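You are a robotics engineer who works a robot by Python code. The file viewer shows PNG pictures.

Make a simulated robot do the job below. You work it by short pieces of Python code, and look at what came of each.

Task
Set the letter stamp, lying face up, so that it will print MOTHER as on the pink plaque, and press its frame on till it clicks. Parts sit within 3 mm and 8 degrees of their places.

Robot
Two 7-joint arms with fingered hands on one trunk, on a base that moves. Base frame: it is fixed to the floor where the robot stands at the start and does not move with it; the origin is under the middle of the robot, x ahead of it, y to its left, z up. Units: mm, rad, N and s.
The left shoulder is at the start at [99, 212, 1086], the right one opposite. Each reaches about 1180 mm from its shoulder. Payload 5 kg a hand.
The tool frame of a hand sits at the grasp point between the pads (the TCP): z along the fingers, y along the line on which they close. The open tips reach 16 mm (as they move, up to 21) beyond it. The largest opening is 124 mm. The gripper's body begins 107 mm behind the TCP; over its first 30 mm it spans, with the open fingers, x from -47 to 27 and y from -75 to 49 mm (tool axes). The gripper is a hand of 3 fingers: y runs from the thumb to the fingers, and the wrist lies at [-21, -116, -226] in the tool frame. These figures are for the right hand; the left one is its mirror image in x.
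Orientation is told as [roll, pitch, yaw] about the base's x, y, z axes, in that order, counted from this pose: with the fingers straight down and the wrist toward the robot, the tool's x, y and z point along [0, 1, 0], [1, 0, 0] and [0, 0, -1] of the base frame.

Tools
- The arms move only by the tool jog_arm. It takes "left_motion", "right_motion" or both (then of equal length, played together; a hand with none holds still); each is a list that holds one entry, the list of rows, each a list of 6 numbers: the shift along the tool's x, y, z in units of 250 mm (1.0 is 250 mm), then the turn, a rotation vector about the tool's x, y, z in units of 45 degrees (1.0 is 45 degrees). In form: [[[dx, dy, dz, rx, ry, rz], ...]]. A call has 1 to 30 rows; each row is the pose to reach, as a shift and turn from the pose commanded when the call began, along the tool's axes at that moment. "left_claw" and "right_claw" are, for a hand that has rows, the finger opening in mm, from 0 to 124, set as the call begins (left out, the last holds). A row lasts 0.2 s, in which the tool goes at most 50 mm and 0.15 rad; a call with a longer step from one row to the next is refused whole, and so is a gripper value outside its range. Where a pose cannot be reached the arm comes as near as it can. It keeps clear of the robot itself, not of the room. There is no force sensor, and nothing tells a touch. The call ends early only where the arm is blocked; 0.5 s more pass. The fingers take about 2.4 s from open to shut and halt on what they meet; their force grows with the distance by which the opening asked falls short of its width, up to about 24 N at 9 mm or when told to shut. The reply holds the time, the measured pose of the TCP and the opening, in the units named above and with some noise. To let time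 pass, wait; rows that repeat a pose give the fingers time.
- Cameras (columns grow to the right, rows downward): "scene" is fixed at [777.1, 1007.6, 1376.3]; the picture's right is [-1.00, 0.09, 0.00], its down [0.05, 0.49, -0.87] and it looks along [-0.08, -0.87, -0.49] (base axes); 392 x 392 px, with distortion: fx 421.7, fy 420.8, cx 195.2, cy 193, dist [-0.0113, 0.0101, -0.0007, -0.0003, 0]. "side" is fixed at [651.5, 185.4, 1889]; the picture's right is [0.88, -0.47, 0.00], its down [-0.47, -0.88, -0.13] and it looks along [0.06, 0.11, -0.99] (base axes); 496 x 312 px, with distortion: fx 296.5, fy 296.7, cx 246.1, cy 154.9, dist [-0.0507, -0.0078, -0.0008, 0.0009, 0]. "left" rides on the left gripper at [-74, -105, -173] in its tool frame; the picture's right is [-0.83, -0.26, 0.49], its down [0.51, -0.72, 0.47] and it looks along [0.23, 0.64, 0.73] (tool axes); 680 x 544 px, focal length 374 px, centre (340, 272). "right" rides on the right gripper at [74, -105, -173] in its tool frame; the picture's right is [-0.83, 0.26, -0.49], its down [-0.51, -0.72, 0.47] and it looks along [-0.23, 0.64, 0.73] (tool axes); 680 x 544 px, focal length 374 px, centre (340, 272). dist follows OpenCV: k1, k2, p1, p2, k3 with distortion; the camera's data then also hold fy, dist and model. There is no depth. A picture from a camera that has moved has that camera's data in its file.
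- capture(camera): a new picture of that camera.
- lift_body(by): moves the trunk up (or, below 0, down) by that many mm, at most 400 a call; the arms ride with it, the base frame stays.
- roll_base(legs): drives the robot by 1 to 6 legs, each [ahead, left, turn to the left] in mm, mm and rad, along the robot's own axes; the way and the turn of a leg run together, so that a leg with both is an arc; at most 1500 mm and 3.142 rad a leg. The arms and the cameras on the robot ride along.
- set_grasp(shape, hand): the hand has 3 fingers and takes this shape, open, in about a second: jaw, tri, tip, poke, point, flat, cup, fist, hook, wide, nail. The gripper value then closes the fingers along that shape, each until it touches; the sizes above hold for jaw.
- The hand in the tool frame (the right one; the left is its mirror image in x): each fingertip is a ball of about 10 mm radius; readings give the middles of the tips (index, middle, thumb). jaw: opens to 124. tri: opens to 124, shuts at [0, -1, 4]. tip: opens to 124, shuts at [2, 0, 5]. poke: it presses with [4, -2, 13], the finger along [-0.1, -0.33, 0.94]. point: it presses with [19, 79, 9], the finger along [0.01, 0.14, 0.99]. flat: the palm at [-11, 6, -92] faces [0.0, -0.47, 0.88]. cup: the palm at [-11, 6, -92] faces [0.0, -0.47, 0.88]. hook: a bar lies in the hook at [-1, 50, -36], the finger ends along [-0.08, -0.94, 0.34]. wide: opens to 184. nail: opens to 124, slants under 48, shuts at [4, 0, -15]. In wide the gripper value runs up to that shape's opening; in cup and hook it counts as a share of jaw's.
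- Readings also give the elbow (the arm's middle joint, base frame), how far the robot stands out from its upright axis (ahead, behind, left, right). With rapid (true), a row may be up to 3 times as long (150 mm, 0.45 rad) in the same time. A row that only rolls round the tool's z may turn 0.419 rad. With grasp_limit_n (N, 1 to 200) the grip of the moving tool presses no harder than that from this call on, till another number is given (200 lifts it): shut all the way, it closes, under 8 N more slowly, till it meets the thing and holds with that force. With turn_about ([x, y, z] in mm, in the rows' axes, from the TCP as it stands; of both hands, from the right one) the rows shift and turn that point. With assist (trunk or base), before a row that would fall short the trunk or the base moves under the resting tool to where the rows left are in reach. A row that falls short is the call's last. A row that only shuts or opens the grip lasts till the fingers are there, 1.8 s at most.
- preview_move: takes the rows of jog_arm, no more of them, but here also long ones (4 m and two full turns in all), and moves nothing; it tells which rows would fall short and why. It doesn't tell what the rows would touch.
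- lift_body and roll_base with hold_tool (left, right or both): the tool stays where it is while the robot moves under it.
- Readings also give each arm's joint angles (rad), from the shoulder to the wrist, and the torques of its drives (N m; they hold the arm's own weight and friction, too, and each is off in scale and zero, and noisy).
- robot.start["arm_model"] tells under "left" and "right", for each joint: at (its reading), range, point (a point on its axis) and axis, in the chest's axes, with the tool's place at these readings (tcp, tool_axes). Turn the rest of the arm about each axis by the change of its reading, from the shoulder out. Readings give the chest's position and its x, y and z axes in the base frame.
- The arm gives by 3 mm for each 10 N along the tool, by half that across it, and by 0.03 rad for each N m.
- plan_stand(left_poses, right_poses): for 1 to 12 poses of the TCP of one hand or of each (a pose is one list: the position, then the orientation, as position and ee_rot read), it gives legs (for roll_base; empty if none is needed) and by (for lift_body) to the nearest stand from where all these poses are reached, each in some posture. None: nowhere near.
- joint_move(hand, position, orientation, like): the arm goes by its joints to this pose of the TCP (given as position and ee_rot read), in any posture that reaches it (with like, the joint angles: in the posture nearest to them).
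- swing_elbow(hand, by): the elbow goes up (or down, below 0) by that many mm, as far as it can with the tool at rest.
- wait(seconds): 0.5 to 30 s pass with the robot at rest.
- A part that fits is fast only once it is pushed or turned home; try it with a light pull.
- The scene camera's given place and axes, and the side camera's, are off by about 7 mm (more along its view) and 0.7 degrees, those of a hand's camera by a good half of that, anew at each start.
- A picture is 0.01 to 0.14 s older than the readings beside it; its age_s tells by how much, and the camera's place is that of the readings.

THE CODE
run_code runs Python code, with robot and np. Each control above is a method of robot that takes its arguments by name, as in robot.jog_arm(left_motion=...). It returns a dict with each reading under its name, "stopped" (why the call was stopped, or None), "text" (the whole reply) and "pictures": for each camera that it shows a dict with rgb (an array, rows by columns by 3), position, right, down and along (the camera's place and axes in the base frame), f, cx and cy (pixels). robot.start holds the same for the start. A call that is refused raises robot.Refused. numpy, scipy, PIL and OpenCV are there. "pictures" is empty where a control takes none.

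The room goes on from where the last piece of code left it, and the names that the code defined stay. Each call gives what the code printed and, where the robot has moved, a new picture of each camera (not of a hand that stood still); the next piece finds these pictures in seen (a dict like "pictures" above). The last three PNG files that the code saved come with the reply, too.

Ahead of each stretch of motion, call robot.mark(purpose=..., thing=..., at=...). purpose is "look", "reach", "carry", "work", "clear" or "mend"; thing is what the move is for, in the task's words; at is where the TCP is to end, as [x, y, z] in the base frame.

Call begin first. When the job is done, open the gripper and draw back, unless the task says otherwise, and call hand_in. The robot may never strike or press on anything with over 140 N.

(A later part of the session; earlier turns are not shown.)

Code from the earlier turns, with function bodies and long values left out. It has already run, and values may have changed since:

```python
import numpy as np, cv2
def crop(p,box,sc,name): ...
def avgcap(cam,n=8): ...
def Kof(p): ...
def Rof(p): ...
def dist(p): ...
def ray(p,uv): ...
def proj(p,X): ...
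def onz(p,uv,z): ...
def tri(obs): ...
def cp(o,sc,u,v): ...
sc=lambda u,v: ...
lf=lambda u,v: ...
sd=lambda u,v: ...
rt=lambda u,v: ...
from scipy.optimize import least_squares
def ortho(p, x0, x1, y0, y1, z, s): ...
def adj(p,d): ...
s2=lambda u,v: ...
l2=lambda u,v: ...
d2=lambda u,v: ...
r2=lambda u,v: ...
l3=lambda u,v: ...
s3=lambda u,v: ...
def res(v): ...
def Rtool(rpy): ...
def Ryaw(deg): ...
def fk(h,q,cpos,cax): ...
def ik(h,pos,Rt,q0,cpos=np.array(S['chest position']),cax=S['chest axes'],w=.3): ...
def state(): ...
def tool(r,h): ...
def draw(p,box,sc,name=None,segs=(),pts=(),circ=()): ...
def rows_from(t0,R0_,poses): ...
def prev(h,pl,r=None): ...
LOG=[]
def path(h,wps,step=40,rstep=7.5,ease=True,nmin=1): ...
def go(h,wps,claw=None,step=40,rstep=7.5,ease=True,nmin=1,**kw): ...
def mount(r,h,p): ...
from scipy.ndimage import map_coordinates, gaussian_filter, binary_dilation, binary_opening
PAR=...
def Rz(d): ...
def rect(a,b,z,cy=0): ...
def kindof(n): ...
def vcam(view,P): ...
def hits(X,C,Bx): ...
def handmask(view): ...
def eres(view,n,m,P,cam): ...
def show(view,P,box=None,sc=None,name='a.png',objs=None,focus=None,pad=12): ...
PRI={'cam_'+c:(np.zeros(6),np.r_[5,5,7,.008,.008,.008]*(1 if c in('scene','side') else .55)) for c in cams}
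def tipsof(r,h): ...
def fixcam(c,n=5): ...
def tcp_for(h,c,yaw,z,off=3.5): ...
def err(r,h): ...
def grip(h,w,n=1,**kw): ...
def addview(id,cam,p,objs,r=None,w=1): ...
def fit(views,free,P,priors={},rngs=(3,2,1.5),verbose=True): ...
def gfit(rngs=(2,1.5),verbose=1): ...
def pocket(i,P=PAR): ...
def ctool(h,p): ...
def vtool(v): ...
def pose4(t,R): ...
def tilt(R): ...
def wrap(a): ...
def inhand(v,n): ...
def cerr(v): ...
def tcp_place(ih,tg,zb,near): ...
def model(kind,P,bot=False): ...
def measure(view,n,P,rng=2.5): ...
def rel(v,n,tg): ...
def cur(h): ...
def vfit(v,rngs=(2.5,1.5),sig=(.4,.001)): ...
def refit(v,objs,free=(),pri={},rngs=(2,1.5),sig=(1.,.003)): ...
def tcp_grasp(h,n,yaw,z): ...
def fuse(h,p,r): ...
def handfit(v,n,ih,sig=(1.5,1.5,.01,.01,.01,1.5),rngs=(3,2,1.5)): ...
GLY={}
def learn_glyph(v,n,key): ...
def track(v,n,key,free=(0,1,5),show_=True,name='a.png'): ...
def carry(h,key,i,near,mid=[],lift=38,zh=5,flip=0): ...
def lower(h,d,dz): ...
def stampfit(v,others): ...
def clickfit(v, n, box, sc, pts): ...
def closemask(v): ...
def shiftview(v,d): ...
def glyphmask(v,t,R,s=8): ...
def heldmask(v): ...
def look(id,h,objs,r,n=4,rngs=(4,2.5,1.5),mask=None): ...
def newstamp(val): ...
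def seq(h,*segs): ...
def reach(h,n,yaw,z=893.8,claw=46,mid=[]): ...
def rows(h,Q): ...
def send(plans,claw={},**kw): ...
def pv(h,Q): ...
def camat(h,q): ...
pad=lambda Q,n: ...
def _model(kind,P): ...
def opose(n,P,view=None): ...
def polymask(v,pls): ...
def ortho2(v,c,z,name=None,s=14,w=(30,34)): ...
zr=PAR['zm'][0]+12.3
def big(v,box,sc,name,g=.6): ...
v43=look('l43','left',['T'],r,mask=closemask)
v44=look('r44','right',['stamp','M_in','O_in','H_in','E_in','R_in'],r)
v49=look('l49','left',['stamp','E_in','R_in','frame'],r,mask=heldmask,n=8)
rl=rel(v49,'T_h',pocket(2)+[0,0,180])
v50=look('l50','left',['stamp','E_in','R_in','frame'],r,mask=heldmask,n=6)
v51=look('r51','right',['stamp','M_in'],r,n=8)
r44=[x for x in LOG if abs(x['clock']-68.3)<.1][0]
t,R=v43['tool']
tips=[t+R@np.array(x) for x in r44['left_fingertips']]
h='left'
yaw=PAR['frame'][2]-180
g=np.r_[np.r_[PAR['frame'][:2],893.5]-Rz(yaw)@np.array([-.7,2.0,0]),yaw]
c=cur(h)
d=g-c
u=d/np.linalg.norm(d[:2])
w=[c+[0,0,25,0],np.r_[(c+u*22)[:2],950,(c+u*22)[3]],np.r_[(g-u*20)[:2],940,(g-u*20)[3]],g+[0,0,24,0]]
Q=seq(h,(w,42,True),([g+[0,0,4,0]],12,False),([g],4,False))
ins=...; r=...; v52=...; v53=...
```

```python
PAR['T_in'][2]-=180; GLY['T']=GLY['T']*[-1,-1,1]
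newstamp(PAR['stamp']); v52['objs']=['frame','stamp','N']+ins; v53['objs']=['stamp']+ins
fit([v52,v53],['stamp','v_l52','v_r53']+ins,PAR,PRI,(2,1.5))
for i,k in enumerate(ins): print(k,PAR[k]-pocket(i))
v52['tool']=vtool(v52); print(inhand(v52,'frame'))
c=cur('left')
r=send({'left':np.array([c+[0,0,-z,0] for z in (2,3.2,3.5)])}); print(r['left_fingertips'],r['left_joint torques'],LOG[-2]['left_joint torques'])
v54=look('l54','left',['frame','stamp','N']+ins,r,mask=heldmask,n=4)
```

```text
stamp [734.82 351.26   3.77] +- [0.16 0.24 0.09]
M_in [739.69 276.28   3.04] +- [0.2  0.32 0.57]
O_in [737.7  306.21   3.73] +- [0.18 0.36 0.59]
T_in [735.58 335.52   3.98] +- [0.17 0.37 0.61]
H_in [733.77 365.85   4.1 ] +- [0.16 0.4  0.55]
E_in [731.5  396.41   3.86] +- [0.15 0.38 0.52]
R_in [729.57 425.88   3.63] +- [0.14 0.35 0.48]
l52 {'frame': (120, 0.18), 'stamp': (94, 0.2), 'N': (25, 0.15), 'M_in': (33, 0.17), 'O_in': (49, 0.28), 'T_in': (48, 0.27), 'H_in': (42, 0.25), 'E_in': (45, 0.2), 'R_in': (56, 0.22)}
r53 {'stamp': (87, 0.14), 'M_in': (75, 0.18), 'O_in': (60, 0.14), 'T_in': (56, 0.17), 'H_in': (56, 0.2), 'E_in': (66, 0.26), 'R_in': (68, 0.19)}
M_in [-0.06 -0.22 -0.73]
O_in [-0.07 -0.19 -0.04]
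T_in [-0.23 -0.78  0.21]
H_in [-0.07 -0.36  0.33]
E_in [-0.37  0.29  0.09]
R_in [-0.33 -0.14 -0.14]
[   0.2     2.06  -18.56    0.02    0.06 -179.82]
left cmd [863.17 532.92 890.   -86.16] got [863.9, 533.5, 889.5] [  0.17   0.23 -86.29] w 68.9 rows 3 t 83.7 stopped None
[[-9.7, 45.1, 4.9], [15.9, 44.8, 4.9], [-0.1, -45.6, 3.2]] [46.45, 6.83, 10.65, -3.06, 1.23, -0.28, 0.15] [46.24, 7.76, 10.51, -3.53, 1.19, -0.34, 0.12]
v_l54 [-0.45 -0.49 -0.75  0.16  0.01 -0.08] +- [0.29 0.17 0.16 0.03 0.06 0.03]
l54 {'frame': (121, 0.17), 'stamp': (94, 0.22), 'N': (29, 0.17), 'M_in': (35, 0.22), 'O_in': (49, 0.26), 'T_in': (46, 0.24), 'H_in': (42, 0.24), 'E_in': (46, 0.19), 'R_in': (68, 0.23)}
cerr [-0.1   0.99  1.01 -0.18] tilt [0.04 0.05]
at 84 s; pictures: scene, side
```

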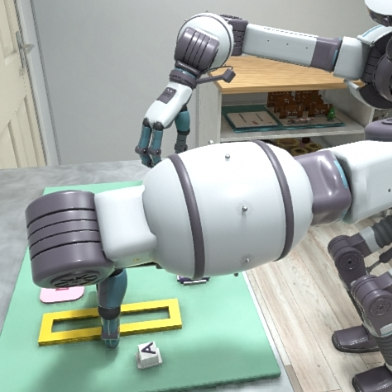

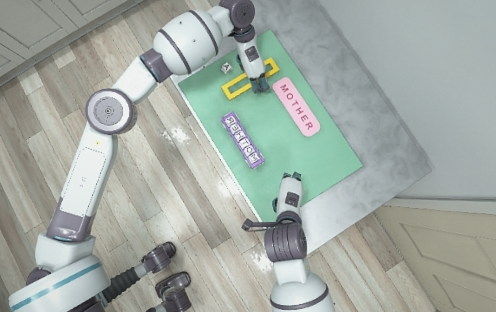

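```python
c=cur('left')
r=send({'left':np.array([c+[0,0,-1.3,0],c+[0,0,-1.6,0]])}); print(r['left_joint torques'])
v55=look('l55','left',['frame','stamp','N']+ins,r,mask=heldmask,n=3)
r=grip('left',0,grasp_limit_n=8); print(r['left_joint torques'])
v56=look('l56','left',['stamp','N']+ins,r,mask=heldmask,n=5)
ihF=inhand(v56,'frame'); print(ihF)
handfit(v56,'frame_h',ihF,sig=(3,3,.5,1,1,4),rngs=(8,5,3,2,1.5))
show(v56,PAR,(180,200,560,500),3,'a.png',objs=['frame_h'])
p=adj(avgcap('right',6),PAR['cam_right']); draw(p,(190,0,320,90),9,'b.png'); draw(fixcam('scene',8),(70,290,170,370),10,'c.png');
```

```text
left cmd [863.17 532.92 888.4  -86.16] got [863.2, 532.9, 887.2] [  0.29   0.11 -86.29] w 68.8 rows 2 t 84.6 stopped None
[45.01, 7.07, 10.34, -3.11, 1.2, -0.38, 0.08]
v_l55 [-0.39 -0.76 -0.24  0.18  0.07 -0.11] +- [0.3  0.17 0.15 0.04 0.06 0.03]
l55 {'frame': (123, 0.19), 'stamp': (94, 0.19), 'N': (26, 0.22), 'M_in': (33, 0.27), 'O_in': (49, 0.24), 'T_in': (46, 0.3), 'H_in': (42, 0.23), 'E_in': (44, 0.24), 'R_in': (62, 0.23)}
cerr [-0.57 -0.07 -0.11 -0.18] tilt [ 0.08 -0.02]
left cmd [863.17 532.92 888.4  -86.16] got [863.2, 532.8, 887.6] [  0.11   0.06 -86.29] w 53.5 rows 1 t 85.9 stopped None
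[[-7.9, 36.4, 4.9], [14.7, 36.0, 5.1], [0.2, -38.4, 4.1]]
[44.84, 6.86, 9.6, -3.28, 0.81, -0.38, 0.08]
v_l56 [-0.41 -1.24 -0.3   0.11  0.02 -0.03] +- [0.37 0.29 0.44 0.05 0.07 0.07]
l56 {'stamp': (95, 0.19), 'N': (28, 0.21), 'M_in': (36, 0.19), 'O_in': (49, 0.2), 'T_in': (47, 0.27), 'H_in': (41, 0.2), 'E_in': (45, 0.19), 'R_in': (72, 0.19)}
cerr [-0.49 -0.33  0.59 -0.16] tilt [ 0.09 -0.03]
[  -1.01    2.49  -14.43    0.09   -0.03 -179.84]
frame_h [  -0.25    2.41  -14.28   -0.23    0.13 -179.46] +- [0.27 0.1  0.33 0.27 0.44 0.15]
l56 {'frame_h': (123, 0.13)}
at 86 s; pictures: scene, left, side, a.png, b.png, c.png
```

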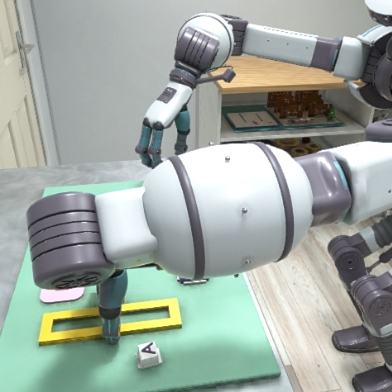

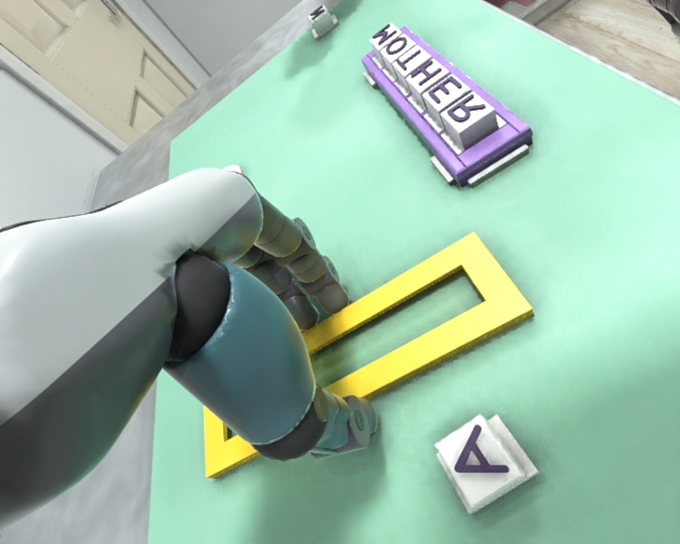

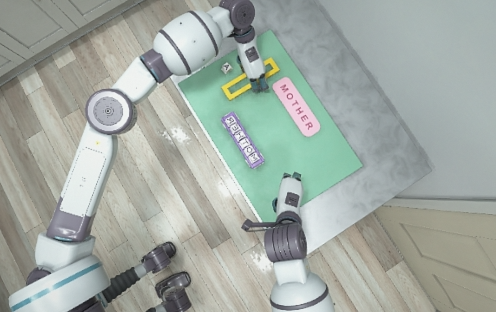

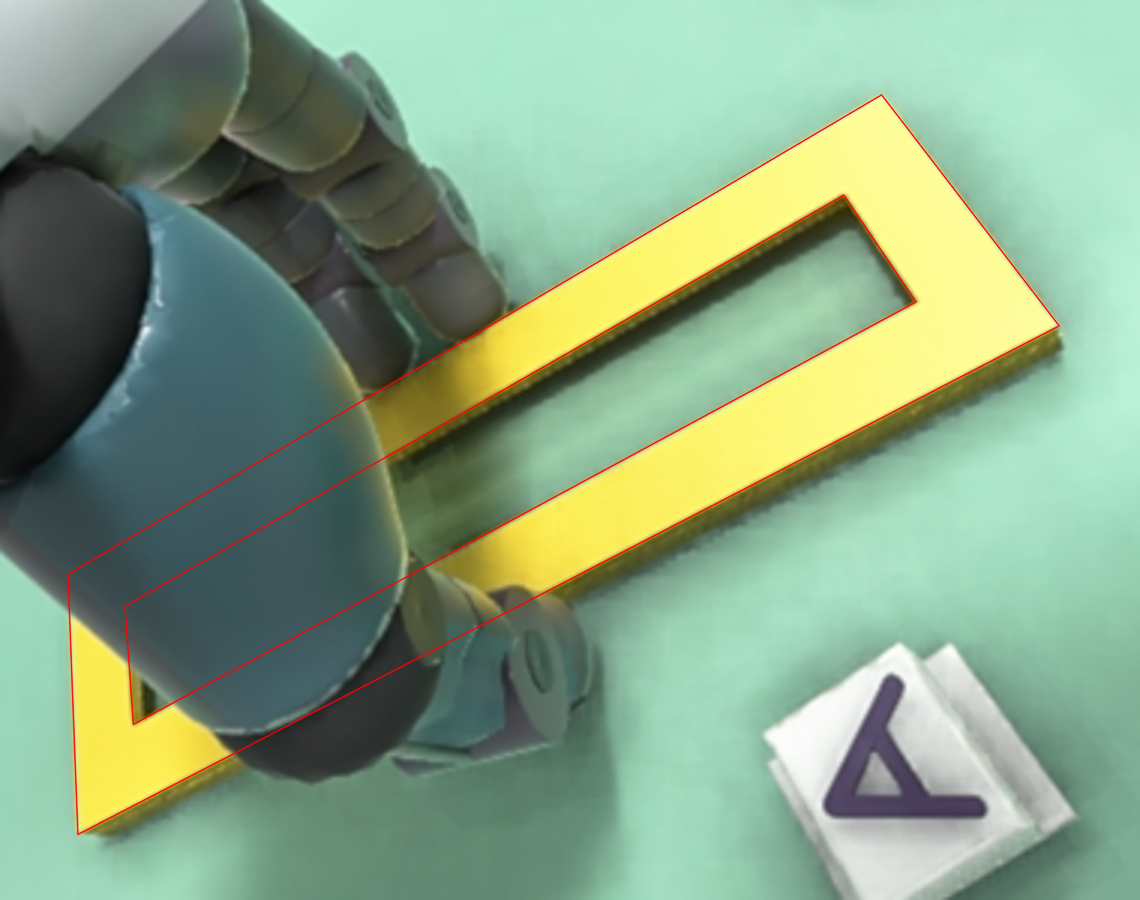

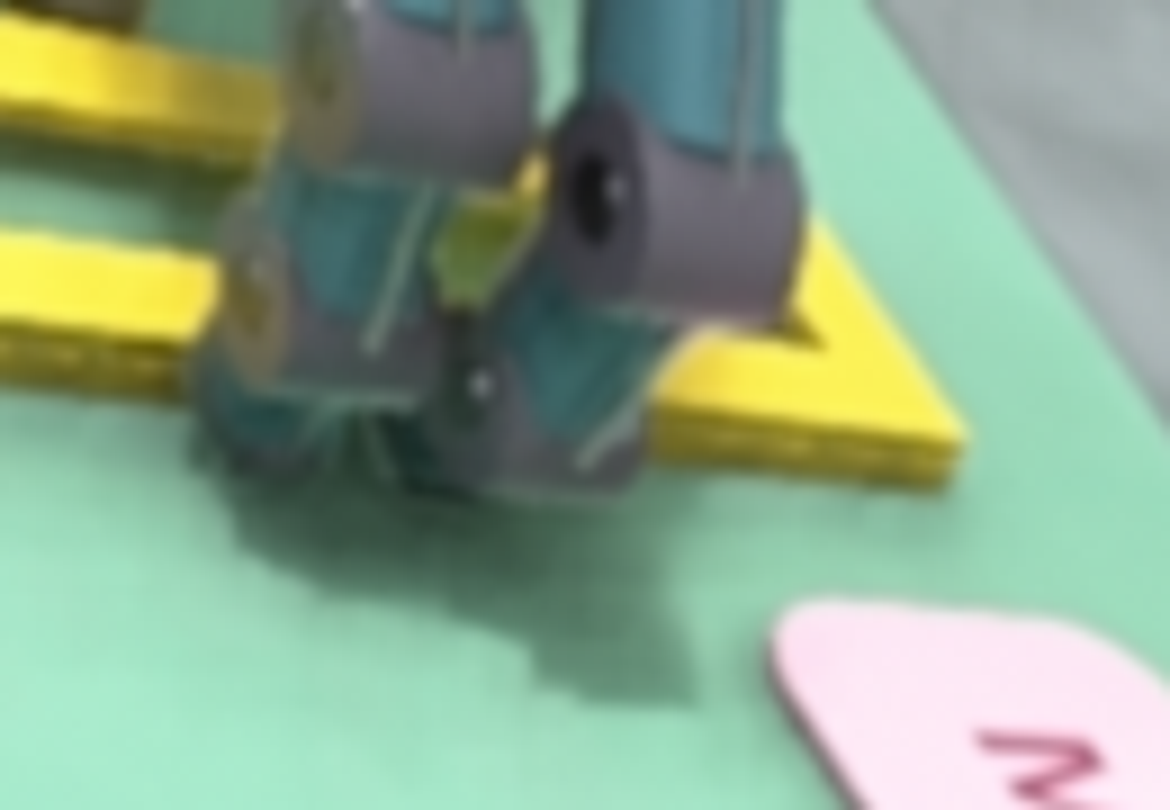

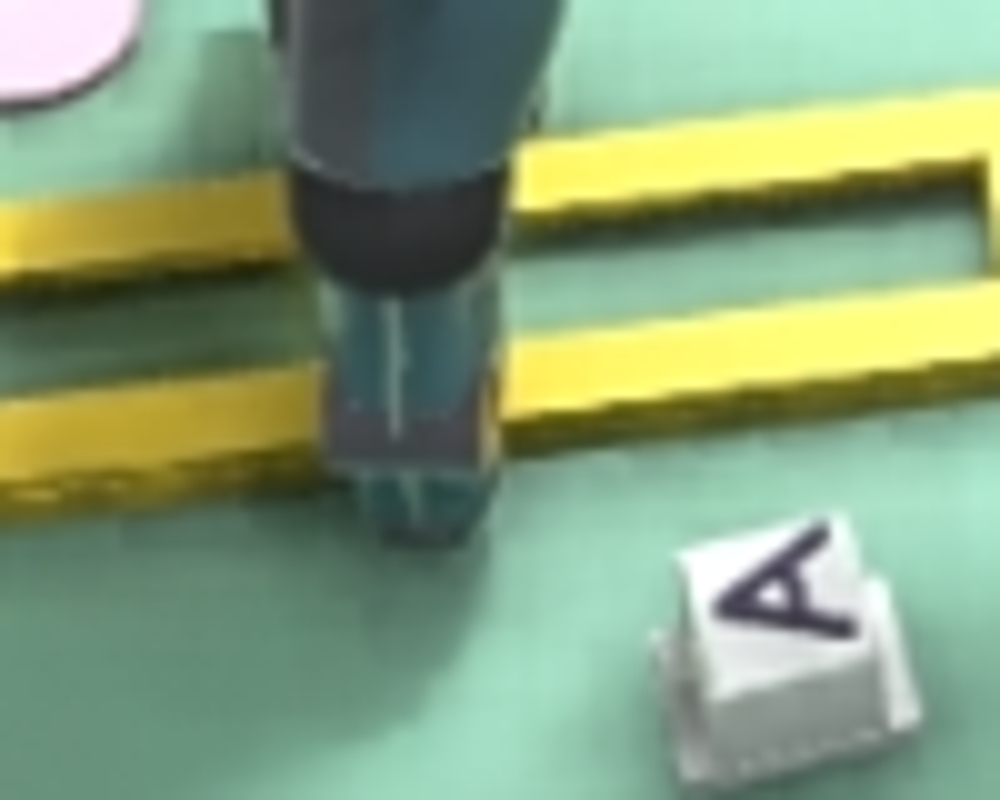

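```python
PAR['frame_h'][5]=wrap(PAR['frame_h'][5]+180); PAR['frame_h'][3:5]*=-1
robot.mark(purpose='carry',thing='frame',at=[735,350,897])
c=cur('left')
r=send({'left':np.array([c+[0,0,z,0] for z in (5,13,22,30)])}); print(r['left_fingertips'])
v57=look('l57','left',['stamp','N']+ins,r,mask=heldmask,n=4,rngs=(8,5,3,1.5))
handfit(v57,'frame_h',PAR['frame_h'].copy(),sig=(3,3,2,2,3,3),rngs=(6,4,2,1.5))
show(v57,PAR,(180,200,560,500),3,'a.png',objs=['frame_h']);
```

```text
left cmd [863.17 532.92 918.4  -86.16] got [861.9, 534.5, 916.9] [  0.23   0.17 -86.29] w 52.4 rows 4 t 87.1 stopped None
[[-9.1, 35.0, 4.8], [15.6, 35.7, 4.9], [0.0, -36.8, 4.0]]
v_l57 [-0.73 -0.38 -0.02  0.07 -0.05  0.01] +- [0.44 0.36 0.47 0.06 0.08 0.08]
l57 {'stamp': (91, 0.2), 'N': (4, 0.05), 'M_in': (33, 0.16), 'O_in': (43, 0.21), 'T_in': (45, 0.27), 'H_in': (41, 0.29), 'E_in': (42, 0.24), 'R_in': (58, 0.25)}
cerr [-0.46  2.45 -0.68 -0.14] tilt [0.22 0.09]
frame_h [  0.57   2.24 -14.81   0.19  -1.28   0.89] +- [0.37 0.13 0.46 0.38 0.56 0.18]
l57 {'frame_h': (124, 0.17)}
at 87 s; pictures: scene, left, side, a.png
```

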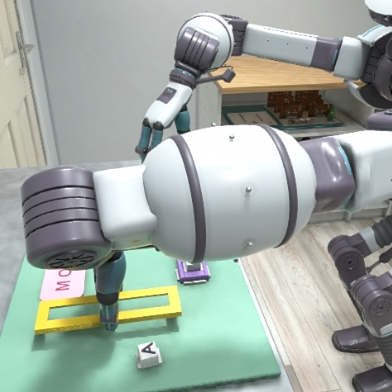

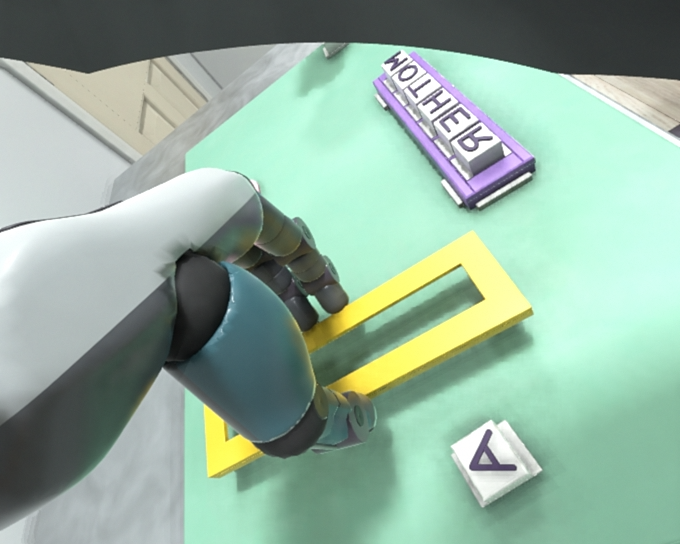

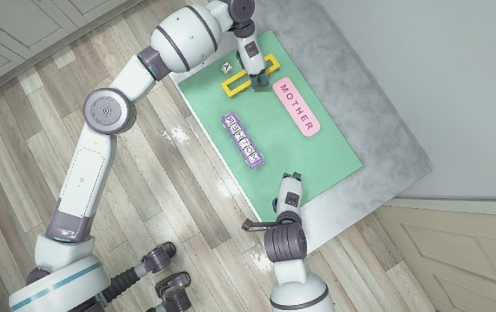

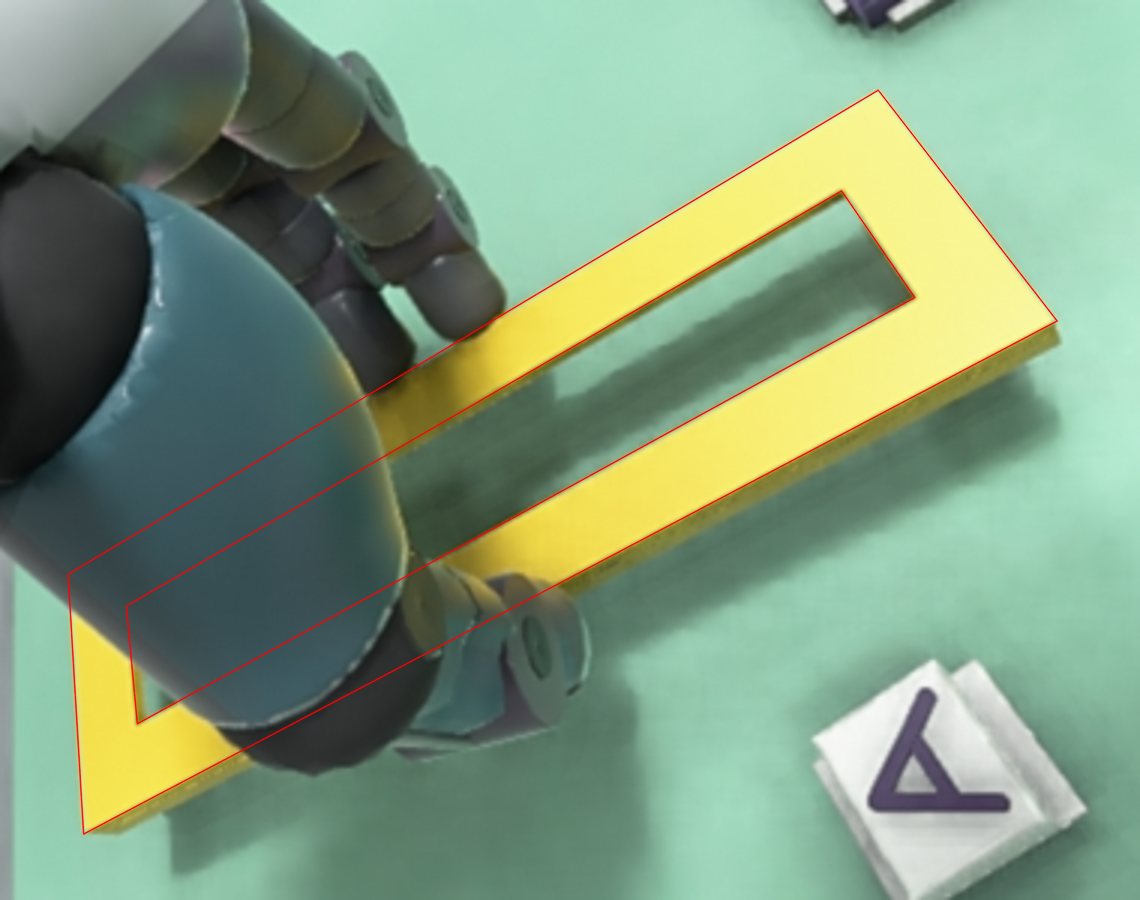

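```python
h='left'; zm=PAR['zm'][0]
tg=np.r_[PAR['stamp'][:2]+[-.2,0],PAR['stamp'][2]]
g=tcp_place(PAR['frame_h'],tg,zm+26.5,4); print(g)
c=cur(h); d=g-c; u=d/np.linalg.norm(d[:2]); u[2]=0
w=[np.r_[(c+u*25)[:2],932,(c+u*25)[3]],np.r_[(g-u*15)[:2],932,(g-u*15)[3]],g+[0,0,11,0]]
Q=seq(h,(w,36,True),([g+[0,0,2,0]],9,False),([g],4,False)); print(len(Q))
if pv(h,Q):
    r=send({h:Q}); print(r['left_fingertips'])
    vL=look('l58','left',[],r,mask=heldmask,n=8); vR=look('r59','right',[],r,n=8); vR['tool']=vL['tool']
    show(vL,PAR,(180,200,600,500),3,'a.png',objs=['frame_h']); show(vR,PAR,(20,0,280,290),4,'b.png',objs=['frame_h'])
```

```text
[734.17 348.99 915.87   2.88]
15
every row is in reach
left fingertips at the last pose, as now bent (base frame): [[770.0, 342.0, 910.0], [769.0, 366.0, 911.0], [697.0, 347.0, 911.0]]
left cmd [734.17 348.99 915.87   2.88] got [736.5, 348.9, 929.1] [ 0.34 -1.49  2.64] w 0.1 rows 15 t 90.6 stopped None
[[-8.3, 7.3, 6.5], [15.8, 12.5, 5.7], [0.1, -9.3, 3.9]]
cerr [ 2.02 -0.24 13.1  -0.18] tilt [ 0.4  -1.53]
cerr [-0.05  0.58  2.69 -0.19] tilt [0.09 0.09]
at 91 s; pictures: scene, left, side, a.png, b.png
```

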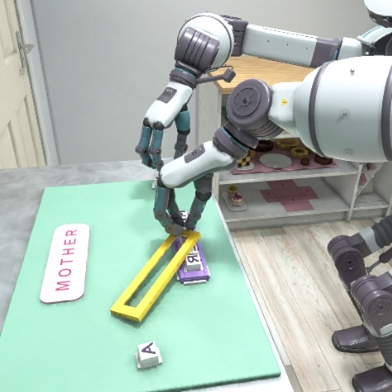

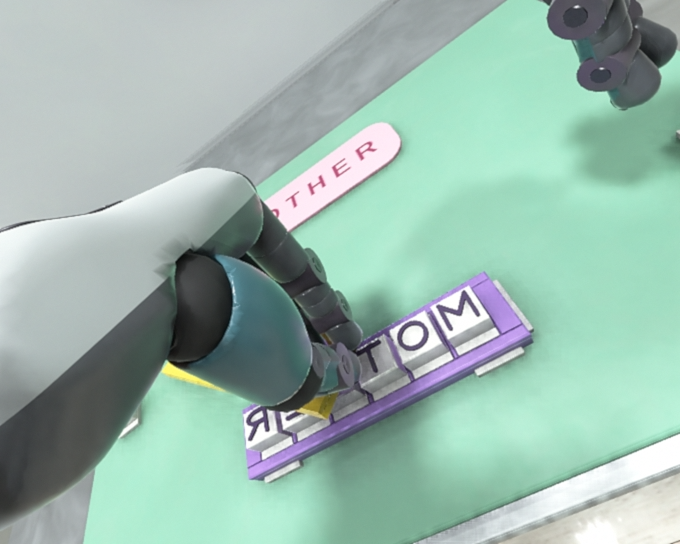

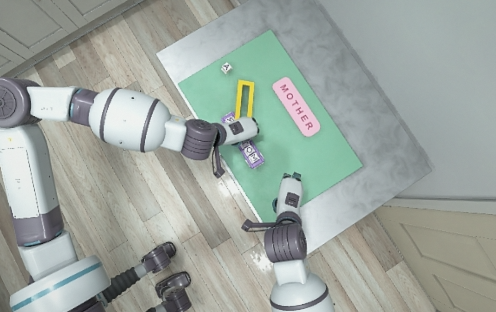

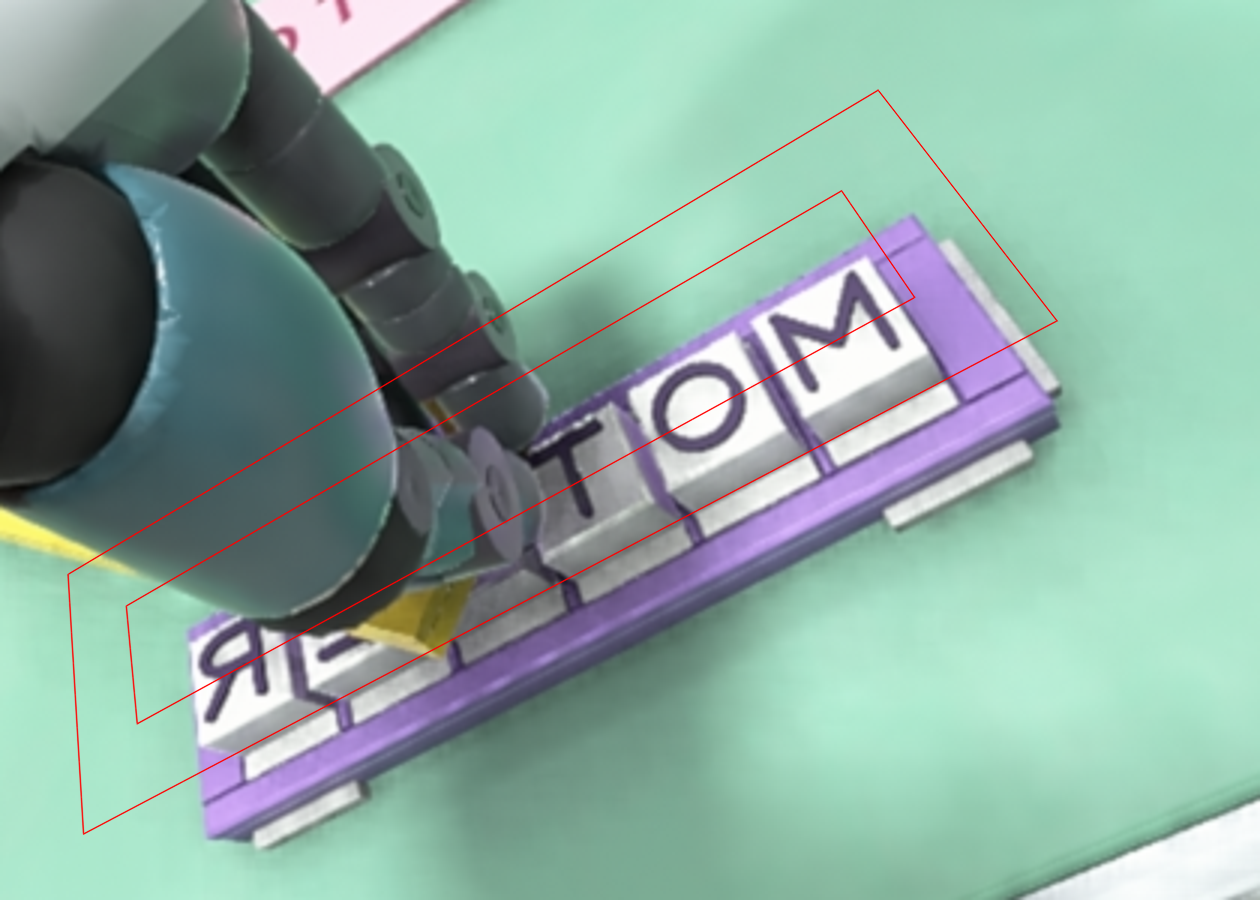

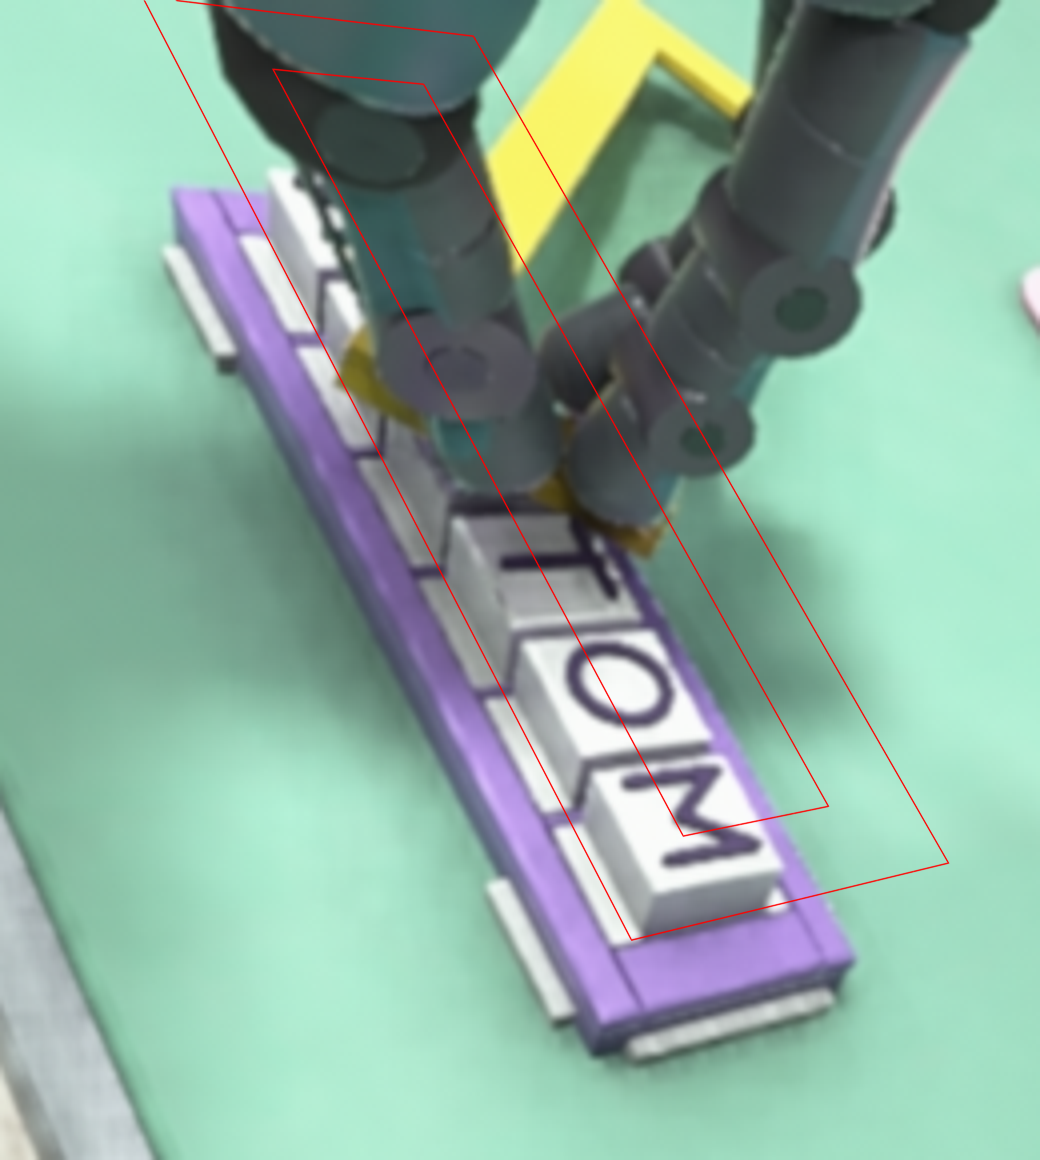

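```python
print(r['left_joint torques'])
robot.mark(purpose='mend',thing='frame',at=[734,349,965])
c=cur('left')
r=send({'left':np.array([c+[0,0,z,0] for z in (16,30,45)])})
vL=look('l60','left',['stamp','M_in','O_in','T_in'],r,mask=heldmask,n=6,rngs=(8,5,3,1.5)); vR=look('r61','right',['stamp','M_in','O_in'],r,n=6)
pS=avgcap('scene',8); pD=avgcap('side',8)
draw(pS,(90,200,230,340),7,'a.png'); draw(vR['p'],(20,0,280,290),4,'b.png'); draw(pD,(200,60,300,180),8,'c.png');
```

```text
[12.22, 19.33, 2.6, 5.53, 3.29, -1.95, 0.02]
left cmd [734.17 348.99 960.87   2.88] got [733.7, 349.0, 959.1] [ 0.   -0.06  2.75] w 0.1 rows 3 t 91.7 stopped None
v_l60 [ 0.36  0.1   0.12 -0.04  0.01  0.02] +- [0.43 0.4  0.36 0.08 0.09 0.07]
l60 {'stamp': (74, 0.21), 'M_in': (79, 0.15), 'O_in': (79, 0.17), 'T_in': (59, 0.28)}
cerr [-1.36 -0.3  -1.21 -0.14] tilt [ 0.04 -0.01]
v_r61 [ 0.07 -0.04 -0.13  0.01 -0.02  0.04] +- [0.42 0.39 0.52 0.08 0.08 0.07]
r61 {'stamp': (86, 0.2), 'M_in': (75, 0.16), 'O_in': (54, 0.15)}
cerr [ 0.49  1.43  2.71 -0.18] tilt [0.12 0.11]
at 92 s; pictures: scene, left, side, a.png, b.png, c.png
```

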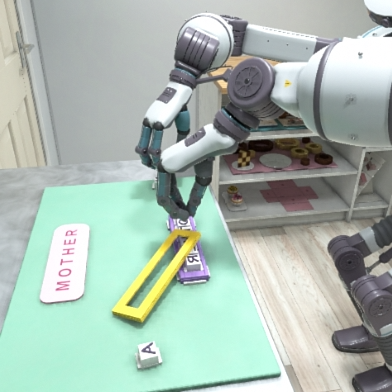

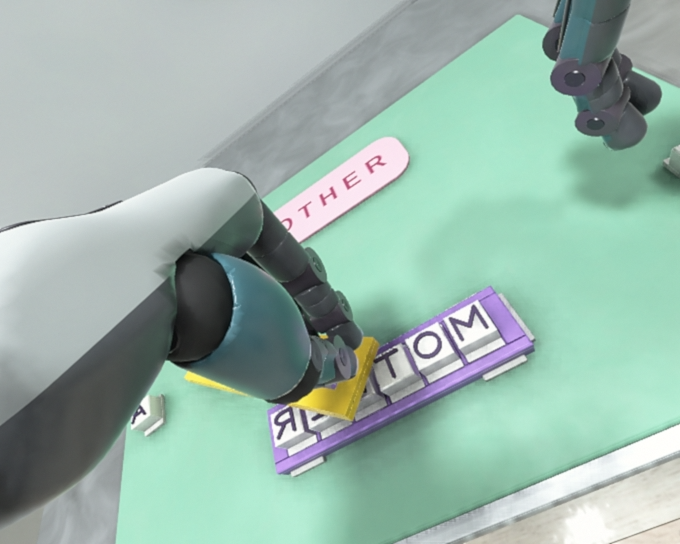

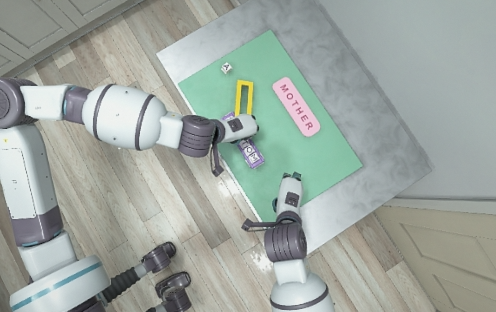

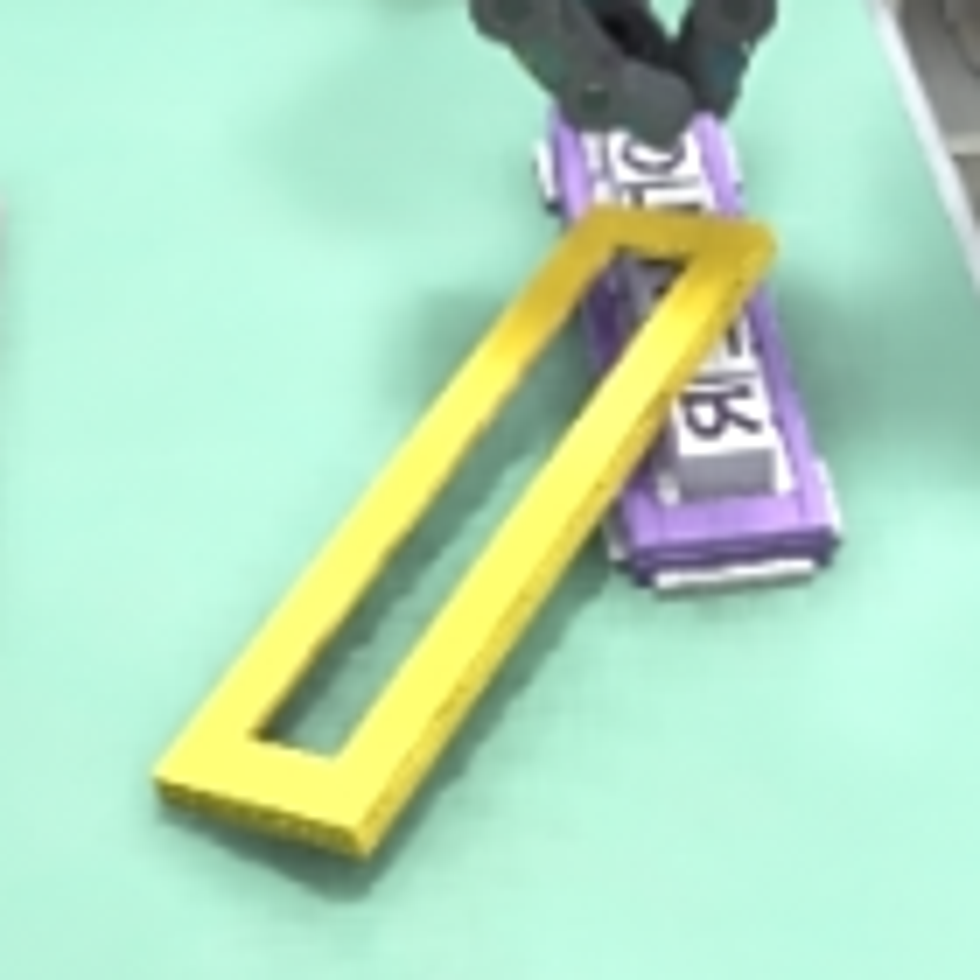

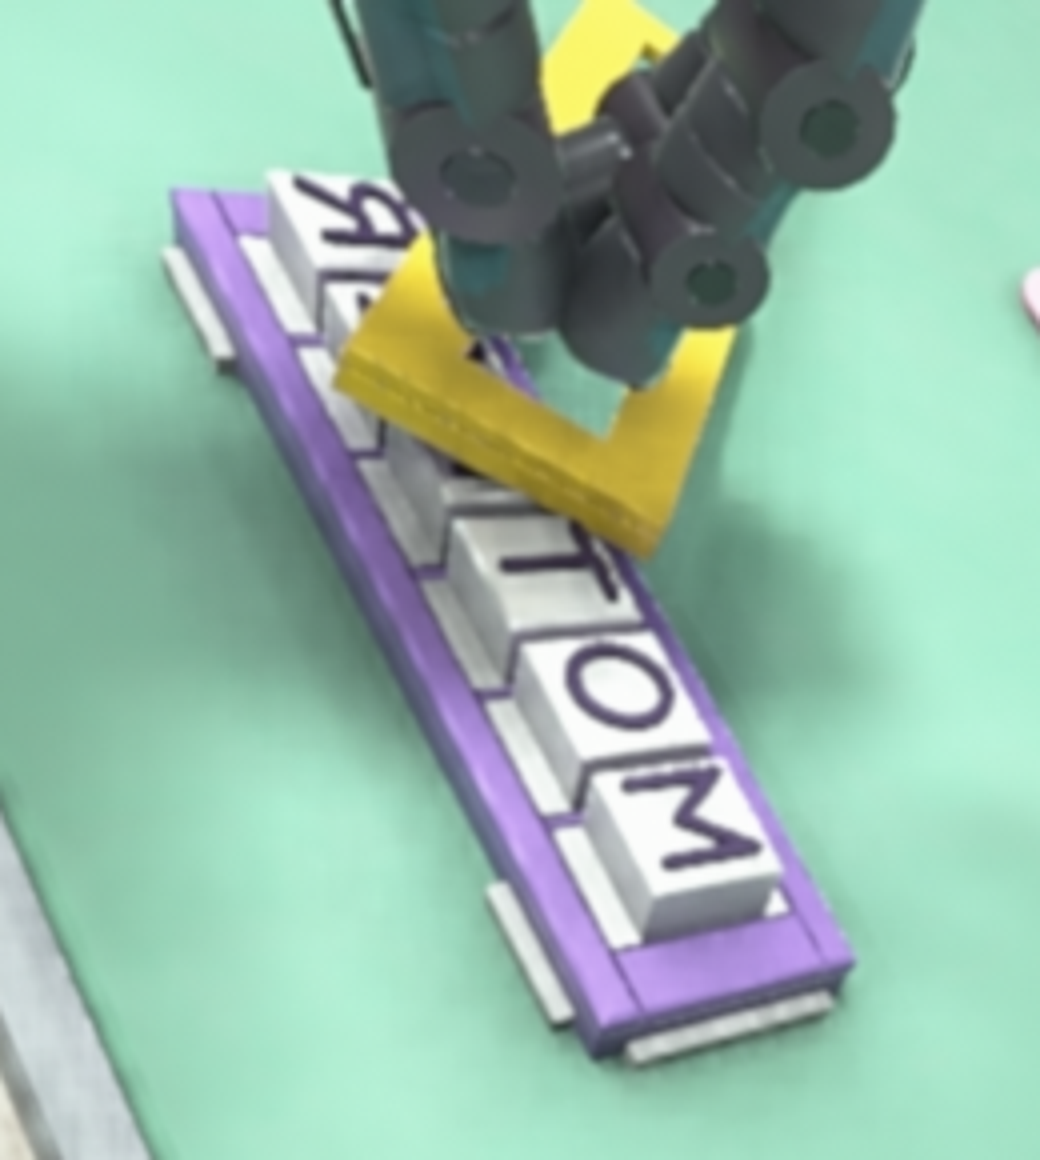

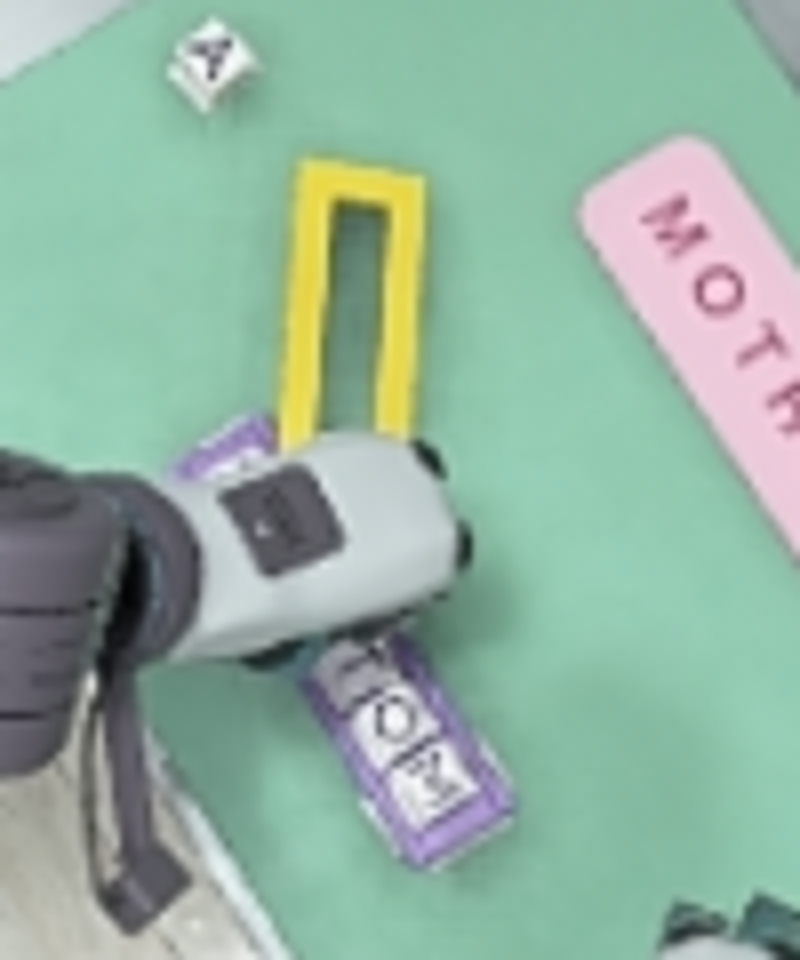

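```python
vS=dict(id='sc1',cam='scene',p=pS,objs=['frameL'],w=.8); vD=dict(id='sd1',cam='side',p=pD,objs=['frameL'],w=.5)
def yellowmask(v,it=3):
    im=v['p']['rgb'].astype(float); y=(im[...,0]>im[...,2]*1.6+10)&(im[...,1]>im[...,2]*1.5+10)
    hm=handmask(v)[0]&~binary_opening(y,np.ones((3,3)))
    v['mask']=(hm|~binary_dilation(y,iterations=it),hm)
PAR['frameL']=np.array([790,445,890,-8,0,-33.])
a,b,h_=PAR['frm'][:3]
obs=[(vS,(-a/2,b/2,h_),cp((90,200),7,361,835)),(vS,(a/2,b/2,h_),cp((90,200),7,155,773)),(vS,(a/2,-b/2,h_),cp((90,200),7,592,207)),(vS,(-a/2,-b/2,h_),cp((90,200),7,778,228)),
     (vR,(a/2,-b/2,h_),cp((20,0),4,666,527)),(vR,(-a/2,-b/2,h_),cp((20,0),4,343,349)),(vD,(-a/2,b/2,h_),cp((200,60),8,298,157)),(vD,(a/2,b/2,h_),cp((200,60),8,427,175))]
def f(x):
    P=dict(PAR); P['frameL']=x; t,R=opose('frameL',P); return np.concatenate([proj(vcam(v,P),R@np.array(m)+t)[0]-u for v,m,u in obs])
q=least_squares(f,PAR['frameL']); PAR['frameL']=q.x; print(q.x,q.fun)
for v in (vS,vD): yellowmask(v,2)
vR2=dict(vR); vR2['objs']=['frameL']; yellowmask(vR2); vL2=dict(vL); vL2['objs']=['frameL']; yellowmask(vL2)
fit([vS,vD,vR2,vL2],['frameL'],PAR,{},(2,1.5,1.5))
t,R=opose('frameL',PAR); print((np.array([e[0] for e in rect(a,b,0)])@R.T+t)-[0,0,zm]); print(t-[0,0,zm])
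show(vS,PAR,name='a.png'); show(vR2,PAR,(60,0,260,200),5,'b.png'); show(vL2,PAR,(170,310,420,450),5,'c.png');
```

```text
[786.29 443.33 894.13  -7.63   9.98 -32.56] [-0.26 -0.41 -0.35  0.69 -0.31 -0.52 -0.78 -0.09  0.33  0.19 -0.77  0.06 -0.21 -0.12 -0.44 -0.11]
frameL [786.89 442.82 894.    -7.9   11.07 -33.08] +- [0.2  0.26 0.24 0.14 0.41 0.12]
sd1 {'frameL': (50, 0.15)}
r61 {'frameL': (72, 0.19)}
l60 {'frameL': (47, 0.16)}
[[865.07 516.53  -0.28]
 [818.03 547.16  10.7 ]
 [708.72 369.11  39.15]
 [755.75 338.48  28.17]]
[786.89 442.82  19.44]
at 92 s; pictures: a.png, b.png, c.png
```

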